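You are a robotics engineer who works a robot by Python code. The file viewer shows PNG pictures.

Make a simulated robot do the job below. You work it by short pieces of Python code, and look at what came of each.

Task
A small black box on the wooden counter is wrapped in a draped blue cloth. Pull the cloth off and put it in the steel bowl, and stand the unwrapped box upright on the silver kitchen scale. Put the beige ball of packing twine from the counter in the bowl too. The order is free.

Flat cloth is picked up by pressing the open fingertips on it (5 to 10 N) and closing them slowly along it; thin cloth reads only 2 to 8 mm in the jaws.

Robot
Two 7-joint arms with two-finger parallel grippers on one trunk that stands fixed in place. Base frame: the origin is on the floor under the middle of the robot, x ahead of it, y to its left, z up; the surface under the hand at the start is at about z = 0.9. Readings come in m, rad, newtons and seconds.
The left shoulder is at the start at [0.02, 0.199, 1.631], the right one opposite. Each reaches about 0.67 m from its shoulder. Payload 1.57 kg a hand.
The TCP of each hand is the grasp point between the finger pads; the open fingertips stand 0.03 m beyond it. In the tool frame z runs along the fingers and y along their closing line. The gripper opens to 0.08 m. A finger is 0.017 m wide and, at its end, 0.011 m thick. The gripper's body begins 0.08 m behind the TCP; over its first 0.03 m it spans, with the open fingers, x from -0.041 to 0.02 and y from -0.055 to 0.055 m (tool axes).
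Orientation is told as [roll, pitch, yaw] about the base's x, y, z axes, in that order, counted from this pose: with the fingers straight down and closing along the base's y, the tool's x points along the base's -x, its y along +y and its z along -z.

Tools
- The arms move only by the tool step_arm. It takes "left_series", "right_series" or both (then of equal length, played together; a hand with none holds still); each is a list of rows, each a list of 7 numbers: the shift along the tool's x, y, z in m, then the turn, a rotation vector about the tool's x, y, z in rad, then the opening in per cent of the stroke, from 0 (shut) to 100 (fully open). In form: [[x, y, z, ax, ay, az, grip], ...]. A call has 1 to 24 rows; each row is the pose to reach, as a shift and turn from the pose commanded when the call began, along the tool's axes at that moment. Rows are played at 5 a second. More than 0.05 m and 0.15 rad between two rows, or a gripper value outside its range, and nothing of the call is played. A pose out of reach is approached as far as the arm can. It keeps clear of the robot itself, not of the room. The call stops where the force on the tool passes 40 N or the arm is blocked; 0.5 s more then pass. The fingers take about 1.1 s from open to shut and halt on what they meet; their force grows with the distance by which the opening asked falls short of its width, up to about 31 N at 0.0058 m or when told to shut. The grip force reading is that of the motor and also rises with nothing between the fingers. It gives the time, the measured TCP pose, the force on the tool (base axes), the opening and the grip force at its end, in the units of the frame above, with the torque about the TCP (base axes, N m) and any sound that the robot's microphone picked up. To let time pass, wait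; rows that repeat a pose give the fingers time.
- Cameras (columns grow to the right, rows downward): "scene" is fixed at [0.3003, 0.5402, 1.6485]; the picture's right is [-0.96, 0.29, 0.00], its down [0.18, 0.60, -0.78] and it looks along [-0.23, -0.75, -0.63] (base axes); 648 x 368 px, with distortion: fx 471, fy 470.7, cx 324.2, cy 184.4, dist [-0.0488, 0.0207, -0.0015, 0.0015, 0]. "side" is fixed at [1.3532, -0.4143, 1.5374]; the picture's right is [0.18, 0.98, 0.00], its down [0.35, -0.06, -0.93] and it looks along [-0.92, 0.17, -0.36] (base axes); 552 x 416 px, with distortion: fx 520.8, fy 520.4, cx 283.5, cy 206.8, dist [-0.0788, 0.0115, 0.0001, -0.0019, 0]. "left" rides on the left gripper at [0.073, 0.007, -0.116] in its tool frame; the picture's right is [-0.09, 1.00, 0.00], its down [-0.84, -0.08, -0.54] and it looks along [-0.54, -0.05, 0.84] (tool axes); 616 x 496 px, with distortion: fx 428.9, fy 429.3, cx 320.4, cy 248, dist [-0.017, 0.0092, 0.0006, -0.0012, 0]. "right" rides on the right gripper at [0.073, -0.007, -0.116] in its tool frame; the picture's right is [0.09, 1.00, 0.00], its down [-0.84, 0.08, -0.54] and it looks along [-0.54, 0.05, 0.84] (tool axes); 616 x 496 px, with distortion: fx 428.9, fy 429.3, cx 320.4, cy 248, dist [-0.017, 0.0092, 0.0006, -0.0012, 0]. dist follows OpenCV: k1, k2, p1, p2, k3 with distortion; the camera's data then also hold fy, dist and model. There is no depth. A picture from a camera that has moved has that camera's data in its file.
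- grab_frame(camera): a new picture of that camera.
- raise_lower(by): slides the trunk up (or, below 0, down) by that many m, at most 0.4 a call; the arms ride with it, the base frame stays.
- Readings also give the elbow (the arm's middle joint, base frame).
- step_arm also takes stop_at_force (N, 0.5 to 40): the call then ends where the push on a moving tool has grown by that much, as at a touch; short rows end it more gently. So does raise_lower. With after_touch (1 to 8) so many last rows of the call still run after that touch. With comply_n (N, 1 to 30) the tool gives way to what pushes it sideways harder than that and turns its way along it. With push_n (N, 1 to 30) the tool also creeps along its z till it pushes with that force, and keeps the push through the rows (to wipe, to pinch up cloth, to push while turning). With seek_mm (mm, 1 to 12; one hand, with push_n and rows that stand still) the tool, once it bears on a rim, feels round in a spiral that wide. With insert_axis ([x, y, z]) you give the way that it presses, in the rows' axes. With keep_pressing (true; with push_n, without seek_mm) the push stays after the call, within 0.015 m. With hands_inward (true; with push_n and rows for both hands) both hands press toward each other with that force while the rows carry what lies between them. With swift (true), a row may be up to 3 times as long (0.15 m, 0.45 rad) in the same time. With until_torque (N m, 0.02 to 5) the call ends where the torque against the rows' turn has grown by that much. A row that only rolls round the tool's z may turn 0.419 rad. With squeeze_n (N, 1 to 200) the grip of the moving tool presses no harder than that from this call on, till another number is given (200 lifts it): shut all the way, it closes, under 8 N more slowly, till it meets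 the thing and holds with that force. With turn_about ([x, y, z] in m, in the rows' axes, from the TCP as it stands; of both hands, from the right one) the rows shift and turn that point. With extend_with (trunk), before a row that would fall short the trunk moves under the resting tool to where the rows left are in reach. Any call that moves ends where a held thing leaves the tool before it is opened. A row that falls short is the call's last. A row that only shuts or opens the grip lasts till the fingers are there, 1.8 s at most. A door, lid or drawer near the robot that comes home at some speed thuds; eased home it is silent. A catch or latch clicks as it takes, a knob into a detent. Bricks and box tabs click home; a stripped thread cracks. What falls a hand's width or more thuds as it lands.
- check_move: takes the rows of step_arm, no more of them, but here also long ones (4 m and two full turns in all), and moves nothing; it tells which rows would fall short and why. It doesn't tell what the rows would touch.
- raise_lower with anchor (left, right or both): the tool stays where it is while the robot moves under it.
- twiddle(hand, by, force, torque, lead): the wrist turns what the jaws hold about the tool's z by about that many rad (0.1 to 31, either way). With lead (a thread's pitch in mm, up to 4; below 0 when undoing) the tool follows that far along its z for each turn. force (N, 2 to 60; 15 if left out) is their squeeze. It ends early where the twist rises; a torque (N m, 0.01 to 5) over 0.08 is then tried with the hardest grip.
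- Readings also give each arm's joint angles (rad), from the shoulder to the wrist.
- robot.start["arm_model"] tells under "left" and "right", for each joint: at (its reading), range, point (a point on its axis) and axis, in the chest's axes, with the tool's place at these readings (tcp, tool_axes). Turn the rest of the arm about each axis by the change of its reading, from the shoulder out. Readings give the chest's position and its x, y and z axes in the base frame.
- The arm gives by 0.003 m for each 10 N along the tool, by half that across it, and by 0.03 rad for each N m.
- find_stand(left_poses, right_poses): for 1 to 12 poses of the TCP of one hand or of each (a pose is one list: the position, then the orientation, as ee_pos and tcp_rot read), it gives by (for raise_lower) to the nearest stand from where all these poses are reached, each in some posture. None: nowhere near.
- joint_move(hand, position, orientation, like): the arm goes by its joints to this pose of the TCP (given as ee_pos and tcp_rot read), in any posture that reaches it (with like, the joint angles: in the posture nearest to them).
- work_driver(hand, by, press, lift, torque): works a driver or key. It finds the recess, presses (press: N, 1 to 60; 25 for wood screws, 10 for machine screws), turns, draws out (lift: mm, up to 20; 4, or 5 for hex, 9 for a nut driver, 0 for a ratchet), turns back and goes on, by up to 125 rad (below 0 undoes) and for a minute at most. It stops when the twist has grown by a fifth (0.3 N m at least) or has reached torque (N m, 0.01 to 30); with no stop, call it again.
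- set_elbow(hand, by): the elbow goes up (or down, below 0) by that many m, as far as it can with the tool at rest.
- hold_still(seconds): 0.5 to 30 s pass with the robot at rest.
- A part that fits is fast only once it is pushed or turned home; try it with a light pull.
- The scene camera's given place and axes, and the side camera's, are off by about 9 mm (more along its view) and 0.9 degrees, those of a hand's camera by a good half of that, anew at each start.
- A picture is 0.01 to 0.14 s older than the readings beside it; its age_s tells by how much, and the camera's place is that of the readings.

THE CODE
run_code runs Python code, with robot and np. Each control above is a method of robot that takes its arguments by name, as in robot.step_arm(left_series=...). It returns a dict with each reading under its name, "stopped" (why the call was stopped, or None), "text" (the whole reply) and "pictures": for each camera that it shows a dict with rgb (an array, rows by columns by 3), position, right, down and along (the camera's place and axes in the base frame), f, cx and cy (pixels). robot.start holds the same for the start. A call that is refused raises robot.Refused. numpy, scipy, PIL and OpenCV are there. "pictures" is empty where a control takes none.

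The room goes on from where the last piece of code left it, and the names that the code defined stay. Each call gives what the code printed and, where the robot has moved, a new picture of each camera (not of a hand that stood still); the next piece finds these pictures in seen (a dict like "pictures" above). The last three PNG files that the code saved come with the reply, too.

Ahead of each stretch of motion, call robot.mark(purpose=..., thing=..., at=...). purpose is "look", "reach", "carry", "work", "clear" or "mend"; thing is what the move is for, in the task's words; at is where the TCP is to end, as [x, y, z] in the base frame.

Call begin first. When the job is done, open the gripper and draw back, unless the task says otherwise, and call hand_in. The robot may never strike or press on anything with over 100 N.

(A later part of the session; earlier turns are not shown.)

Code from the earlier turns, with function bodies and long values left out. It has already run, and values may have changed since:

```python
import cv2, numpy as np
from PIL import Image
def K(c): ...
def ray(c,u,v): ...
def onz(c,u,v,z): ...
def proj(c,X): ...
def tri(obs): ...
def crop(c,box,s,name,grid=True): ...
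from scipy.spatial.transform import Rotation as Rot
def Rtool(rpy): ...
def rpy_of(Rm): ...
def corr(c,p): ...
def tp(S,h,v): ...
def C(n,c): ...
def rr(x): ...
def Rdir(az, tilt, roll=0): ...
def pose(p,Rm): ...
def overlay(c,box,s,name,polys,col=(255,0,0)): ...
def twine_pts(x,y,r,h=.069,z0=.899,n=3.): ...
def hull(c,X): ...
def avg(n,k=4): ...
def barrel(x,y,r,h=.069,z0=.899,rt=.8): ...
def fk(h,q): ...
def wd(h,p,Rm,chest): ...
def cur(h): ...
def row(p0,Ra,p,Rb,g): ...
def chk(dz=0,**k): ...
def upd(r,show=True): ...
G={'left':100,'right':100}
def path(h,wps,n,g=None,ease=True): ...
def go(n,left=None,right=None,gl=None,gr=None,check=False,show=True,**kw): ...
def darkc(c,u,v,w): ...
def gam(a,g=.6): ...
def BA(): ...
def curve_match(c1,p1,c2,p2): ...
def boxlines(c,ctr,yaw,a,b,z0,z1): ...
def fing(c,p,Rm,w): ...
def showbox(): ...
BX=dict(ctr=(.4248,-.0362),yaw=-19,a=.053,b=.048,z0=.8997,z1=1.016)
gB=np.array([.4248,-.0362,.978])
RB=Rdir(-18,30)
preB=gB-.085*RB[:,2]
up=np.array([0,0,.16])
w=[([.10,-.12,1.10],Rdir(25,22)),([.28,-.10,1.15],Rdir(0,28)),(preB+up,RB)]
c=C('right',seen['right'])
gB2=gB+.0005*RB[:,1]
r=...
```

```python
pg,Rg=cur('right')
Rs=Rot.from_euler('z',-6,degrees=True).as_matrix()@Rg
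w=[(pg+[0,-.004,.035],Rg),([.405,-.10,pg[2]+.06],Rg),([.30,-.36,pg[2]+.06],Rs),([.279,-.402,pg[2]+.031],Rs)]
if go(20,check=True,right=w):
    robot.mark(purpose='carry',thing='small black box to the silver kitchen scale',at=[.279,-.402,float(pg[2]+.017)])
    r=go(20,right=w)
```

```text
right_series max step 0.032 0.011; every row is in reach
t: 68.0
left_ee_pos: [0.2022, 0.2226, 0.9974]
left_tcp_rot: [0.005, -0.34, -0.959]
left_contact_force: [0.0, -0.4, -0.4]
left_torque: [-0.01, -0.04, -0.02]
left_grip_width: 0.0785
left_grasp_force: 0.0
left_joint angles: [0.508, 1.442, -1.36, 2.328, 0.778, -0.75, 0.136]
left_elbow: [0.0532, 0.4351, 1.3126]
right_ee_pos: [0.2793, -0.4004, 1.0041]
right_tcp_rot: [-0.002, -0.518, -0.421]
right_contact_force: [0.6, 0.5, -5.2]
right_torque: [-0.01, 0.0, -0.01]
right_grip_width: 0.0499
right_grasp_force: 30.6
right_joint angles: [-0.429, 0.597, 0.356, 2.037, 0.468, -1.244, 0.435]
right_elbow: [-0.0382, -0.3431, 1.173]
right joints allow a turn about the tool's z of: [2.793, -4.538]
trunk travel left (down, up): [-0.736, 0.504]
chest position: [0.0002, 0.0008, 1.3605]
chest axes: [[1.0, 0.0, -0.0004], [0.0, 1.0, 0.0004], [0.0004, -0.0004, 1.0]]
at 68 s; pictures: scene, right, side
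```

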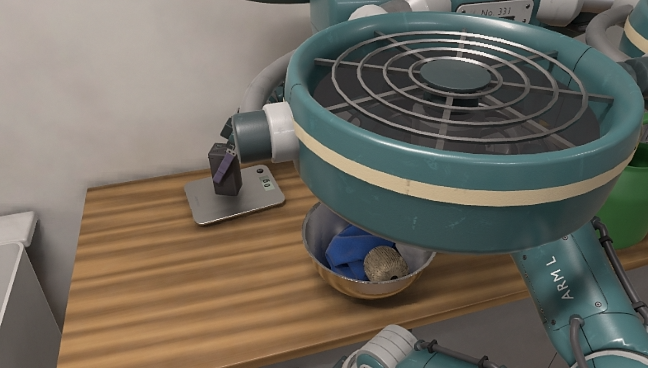

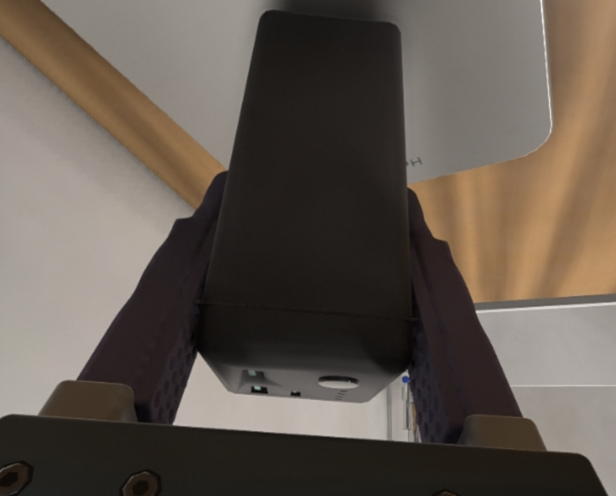

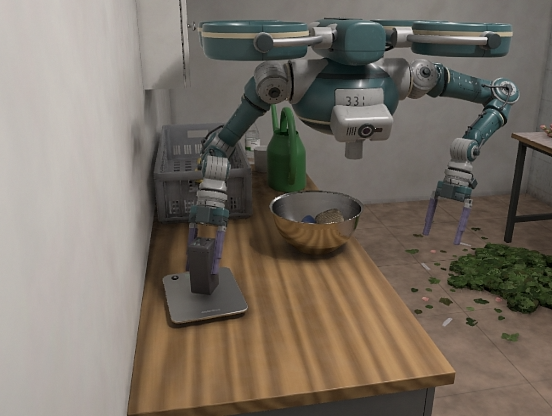

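```python
p,Rm=cur('right')
rows=[row(p,Rm,p+[0,0,-d],Rm,0) for d in (.004,.008,.0105,.0125,.0145,.0165,.0185,.0205)]
r=upd(robot.step_arm(right_series=rows,stop_at_force=4))
```

```text
t: 69.8
left_ee_pos: [0.2023, 0.2227, 0.9975]
left_tcp_rot: [0.005, -0.34, -0.959]
left_contact_force: [0.7, -0.1, -0.4]
left_torque: [0.0, 0.02, -0.01]
left_grip_width: 0.0785
left_grasp_force: 0.1
left_joint angles: [0.508, 1.442, -1.36, 2.328, 0.778, -0.75, 0.136]
left_elbow: [0.0532, 0.4351, 1.3126]
right_ee_pos: [0.2771, -0.4011, 0.9928]
right_tcp_rot: [-0.002, -0.517, -0.421]
right_contact_force: [0.3, -0.5, -5.3]
right_torque: [0.0, 0.01, -0.02]
right_grip_width: 0.0499
right_grasp_force: 30.9
right_joint angles: [-0.426, 0.579, 0.333, 1.998, 0.447, -1.204, 0.428]
right_elbow: [-0.0382, -0.3357, 1.1729]
right joints allow a turn about the tool's z of: [2.793, -4.538]
trunk travel left (down, up): [-0.736, 0.504]
chest position: [0.0002, 0.0008, 1.3605]
chest axes: [[1.0, 0.0, -0.0003], [0.0, 1.0, 0.0004], [0.0003, -0.0004, 1.0]]
stopped in row 6 (right hand): the force on the tool changed by as much as was asked; the commanded pose now lies on the row's line, as far along as the tool got
at 70 s; pictures: scene, right, side
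```

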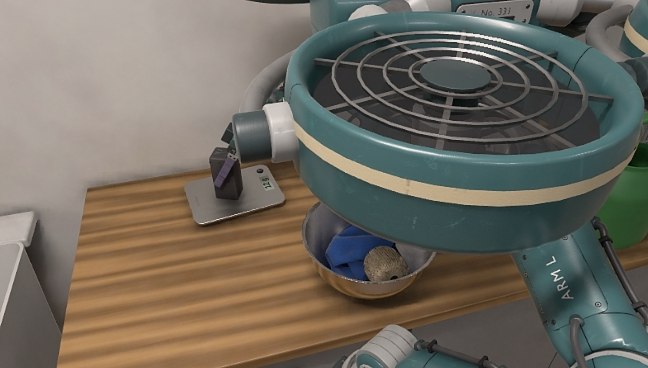

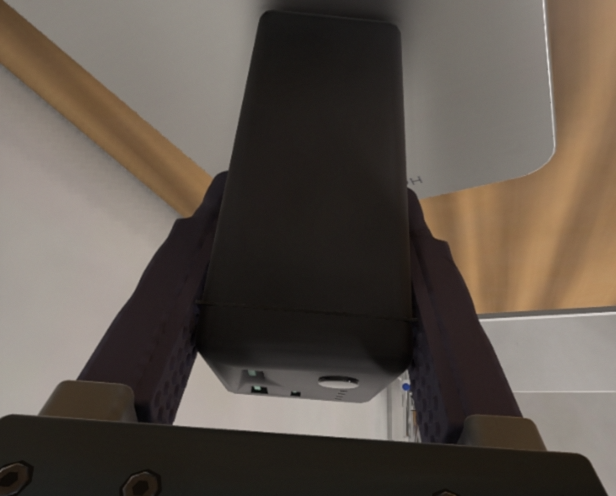

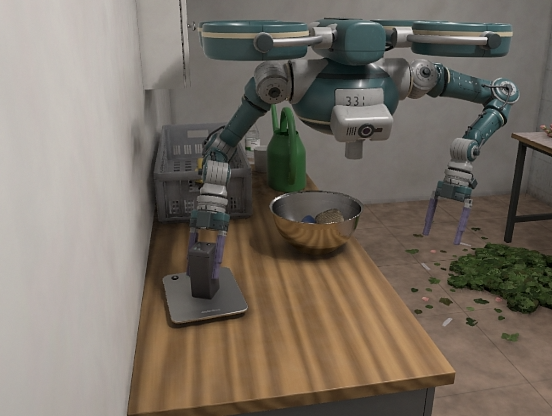

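```python
p,Rm=cur('right')
rows=[row(p,Rm,p+[0,0,-.0014],Rm,g) for g in (0,100)]
r=upd(robot.step_arm(right_series=rows)); G['right']=100
```

```text
t: 70.8
left_ee_pos: [0.2025, 0.2223, 0.9974]
left_tcp_rot: [0.005, -0.34, -0.959]
left_contact_force: [-0.6, 0.1, 0.3]
left_torque: [0.0, 0.02, -0.02]
left_grip_width: 0.0785
left_grasp_force: 0.0
left_joint angles: [0.508, 1.44, -1.36, 2.327, 0.778, -0.75, 0.136]
left_elbow: [0.0532, 0.4351, 1.3126]
right_ee_pos: [0.2782, -0.4006, 0.9915]
right_tcp_rot: [-0.001, -0.527, -0.423]
right_contact_force: [0.8, 0.2, 0.5]
right_torque: [0.02, -0.01, -0.02]
right_grip_width: 0.0801
right_grasp_force: 0.1
right_joint angles: [-0.429, 0.572, 0.332, 1.995, 0.438, -1.189, 0.426]
right_elbow: [-0.036, -0.3348, 1.1709]
right joints allow a turn about the tool's z of: [2.793, -4.538]
trunk travel left (down, up): [-0.736, 0.504]
chest position: [0.0004, 0.0006, 1.3605]
chest axes: [[1.0, 0.0, 0.0], [0.0, 1.0, 0.0], [0.0, 0.0, 1.0]]
at 71 s; pictures: scene, right, side
```

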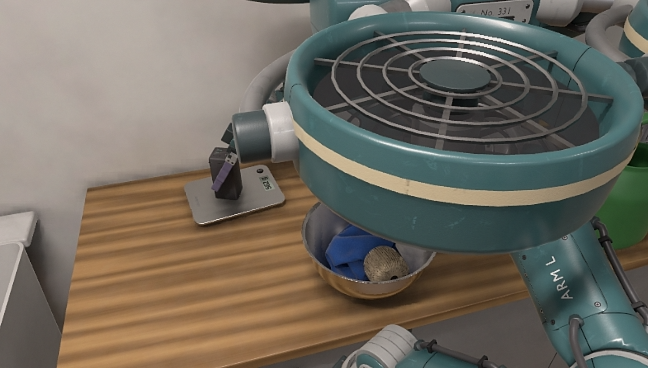

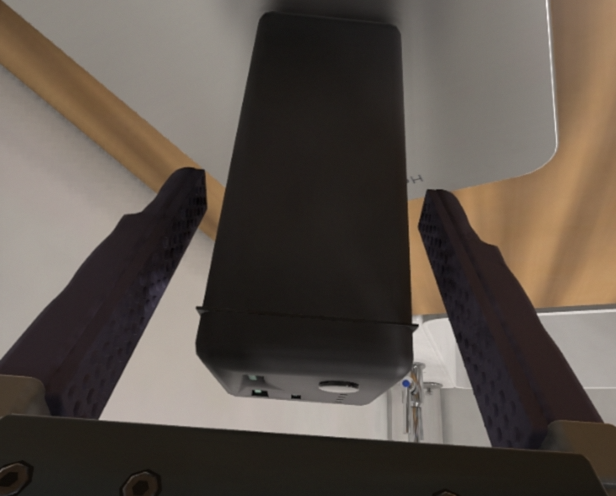

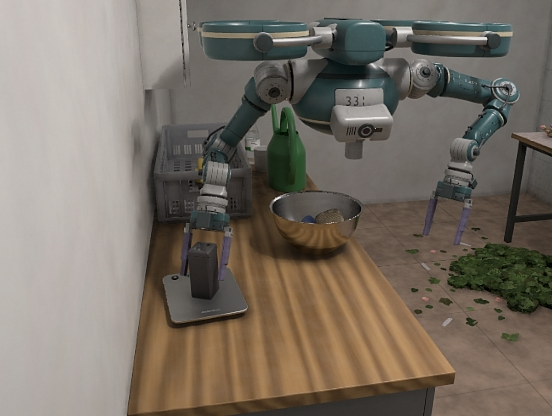

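```python
robot.mark(purpose='clear',thing='small black box',at=[.278,-.4,1.21])
r=upd(robot.raise_lower(by=.22))
F={n:avg(n,3) for n in ('scene','side')}
crop(F['scene'],(160,120,460,320),4,'a.png',False);crop(F['side'],(140,160,400,350),4,'b.png',False)
```

```text
t: 74.1
left_ee_pos: [0.2009, 0.2215, 1.2162]
left_tcp_rot: [0.005, -0.34, -0.959]
left_contact_force: [0.1, 0.6, -0.2]
left_torque: [-0.03, 0.05, -0.02]
left_grip_width: 0.0785
left_grasp_force: 0.0
left_joint angles: [0.52, 1.438, -1.377, 2.323, 0.773, -0.745, 0.14]
left_elbow: [0.0535, 0.4351, 1.5329]
right_ee_pos: [0.2783, -0.4004, 1.2104]
right_tcp_rot: [0.001, -0.526, -0.423]
right_contact_force: [0.0, 0.6, -0.7]
right_torque: [-0.03, 0.01, 0.0]
right_grip_width: 0.0801
right_grasp_force: 0.1
right_joint angles: [-0.429, 0.574, 0.328, 1.99, 0.438, -1.182, 0.428]
right_elbow: [-0.0403, -0.3342, 1.3931]
trunk travel left (down, up): [-0.956, 0.284]
chest position: [0.0003, -0.0004, 1.581]
chest axes: [[1.0, 0.0, 0.0], [0.0, 1.0, 0.0], [0.0, 0.0, 1.0]]
at 74 s; pictures: scene, right, left, side, a.png, b.png
```

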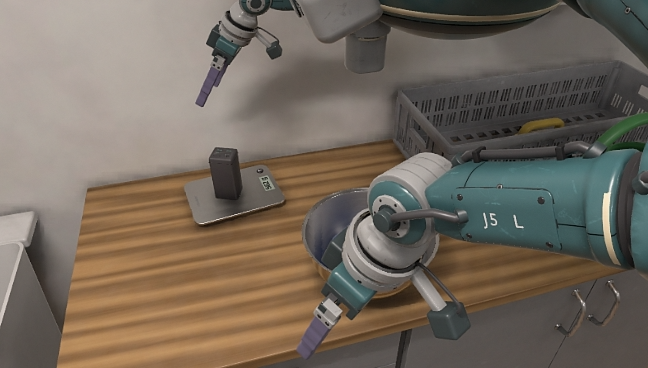

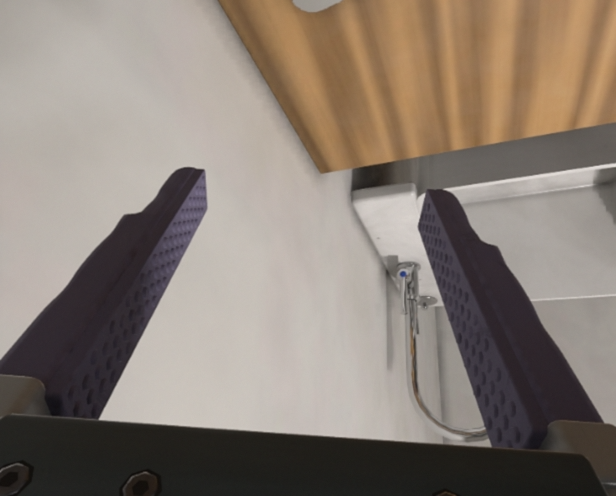

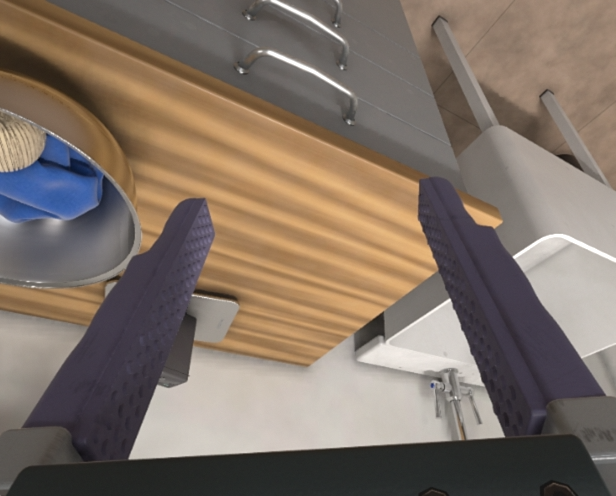

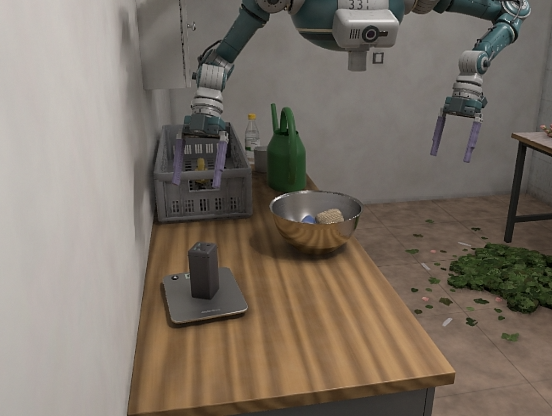

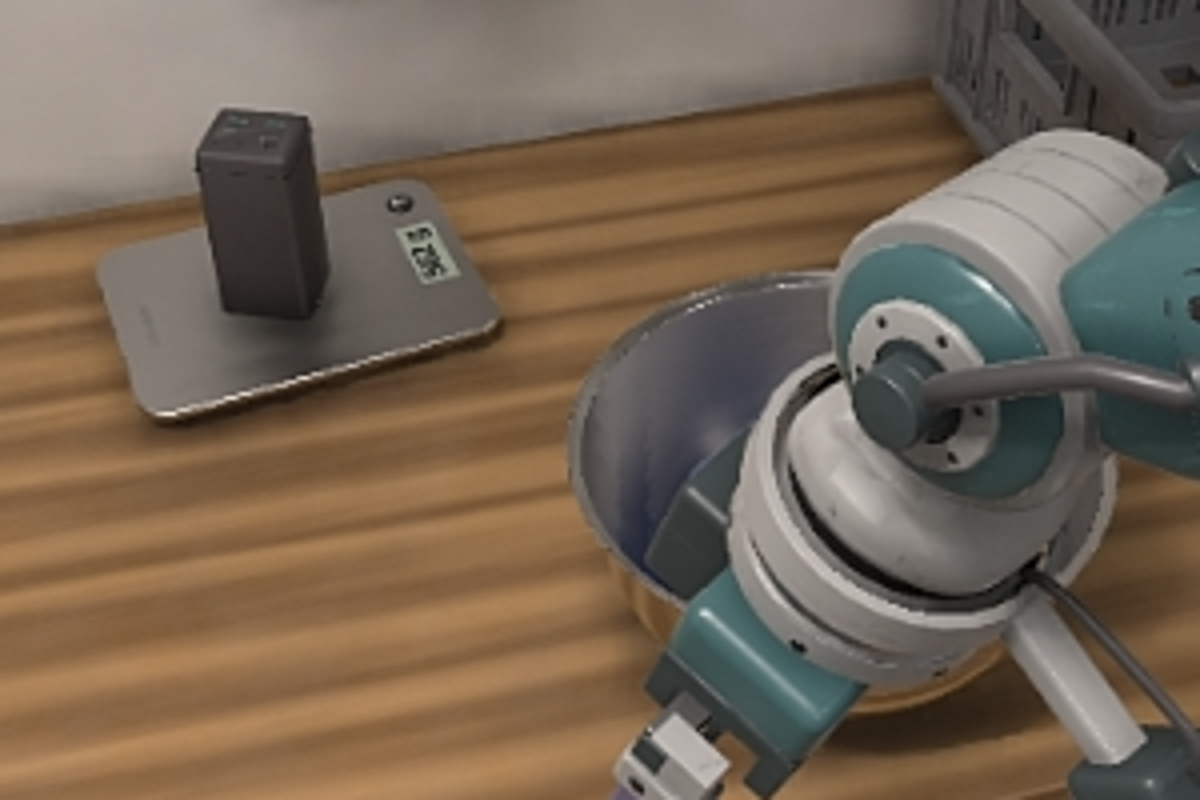

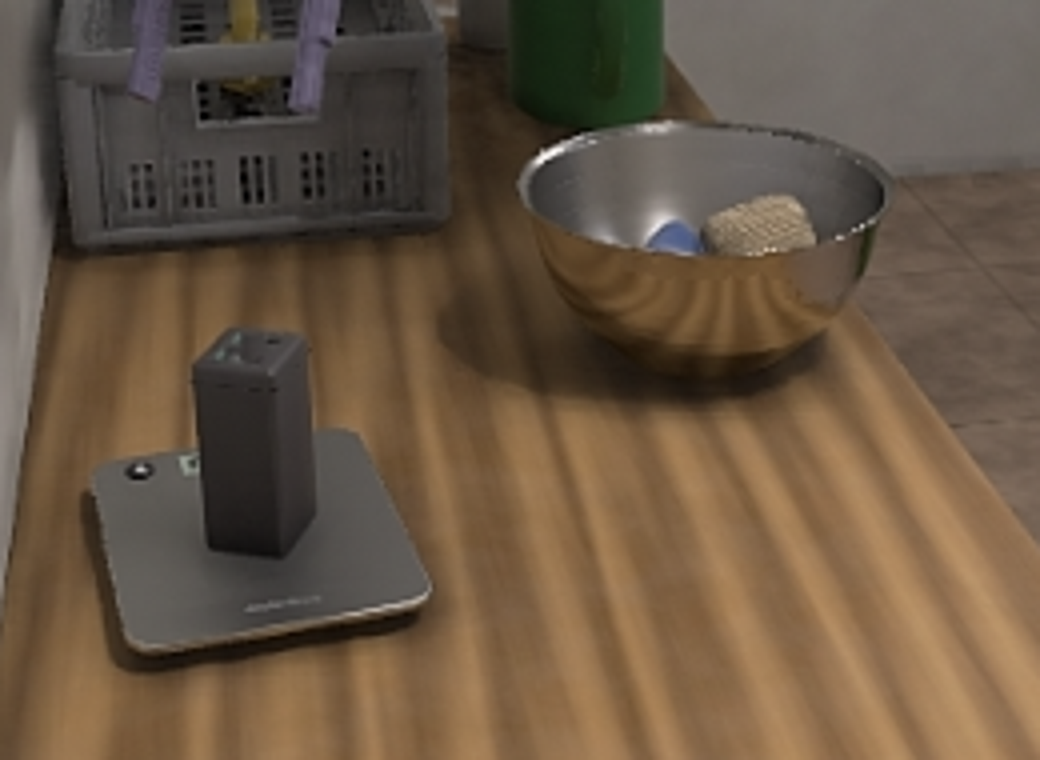

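Request:
hand_in()

```text
Handed in.
```

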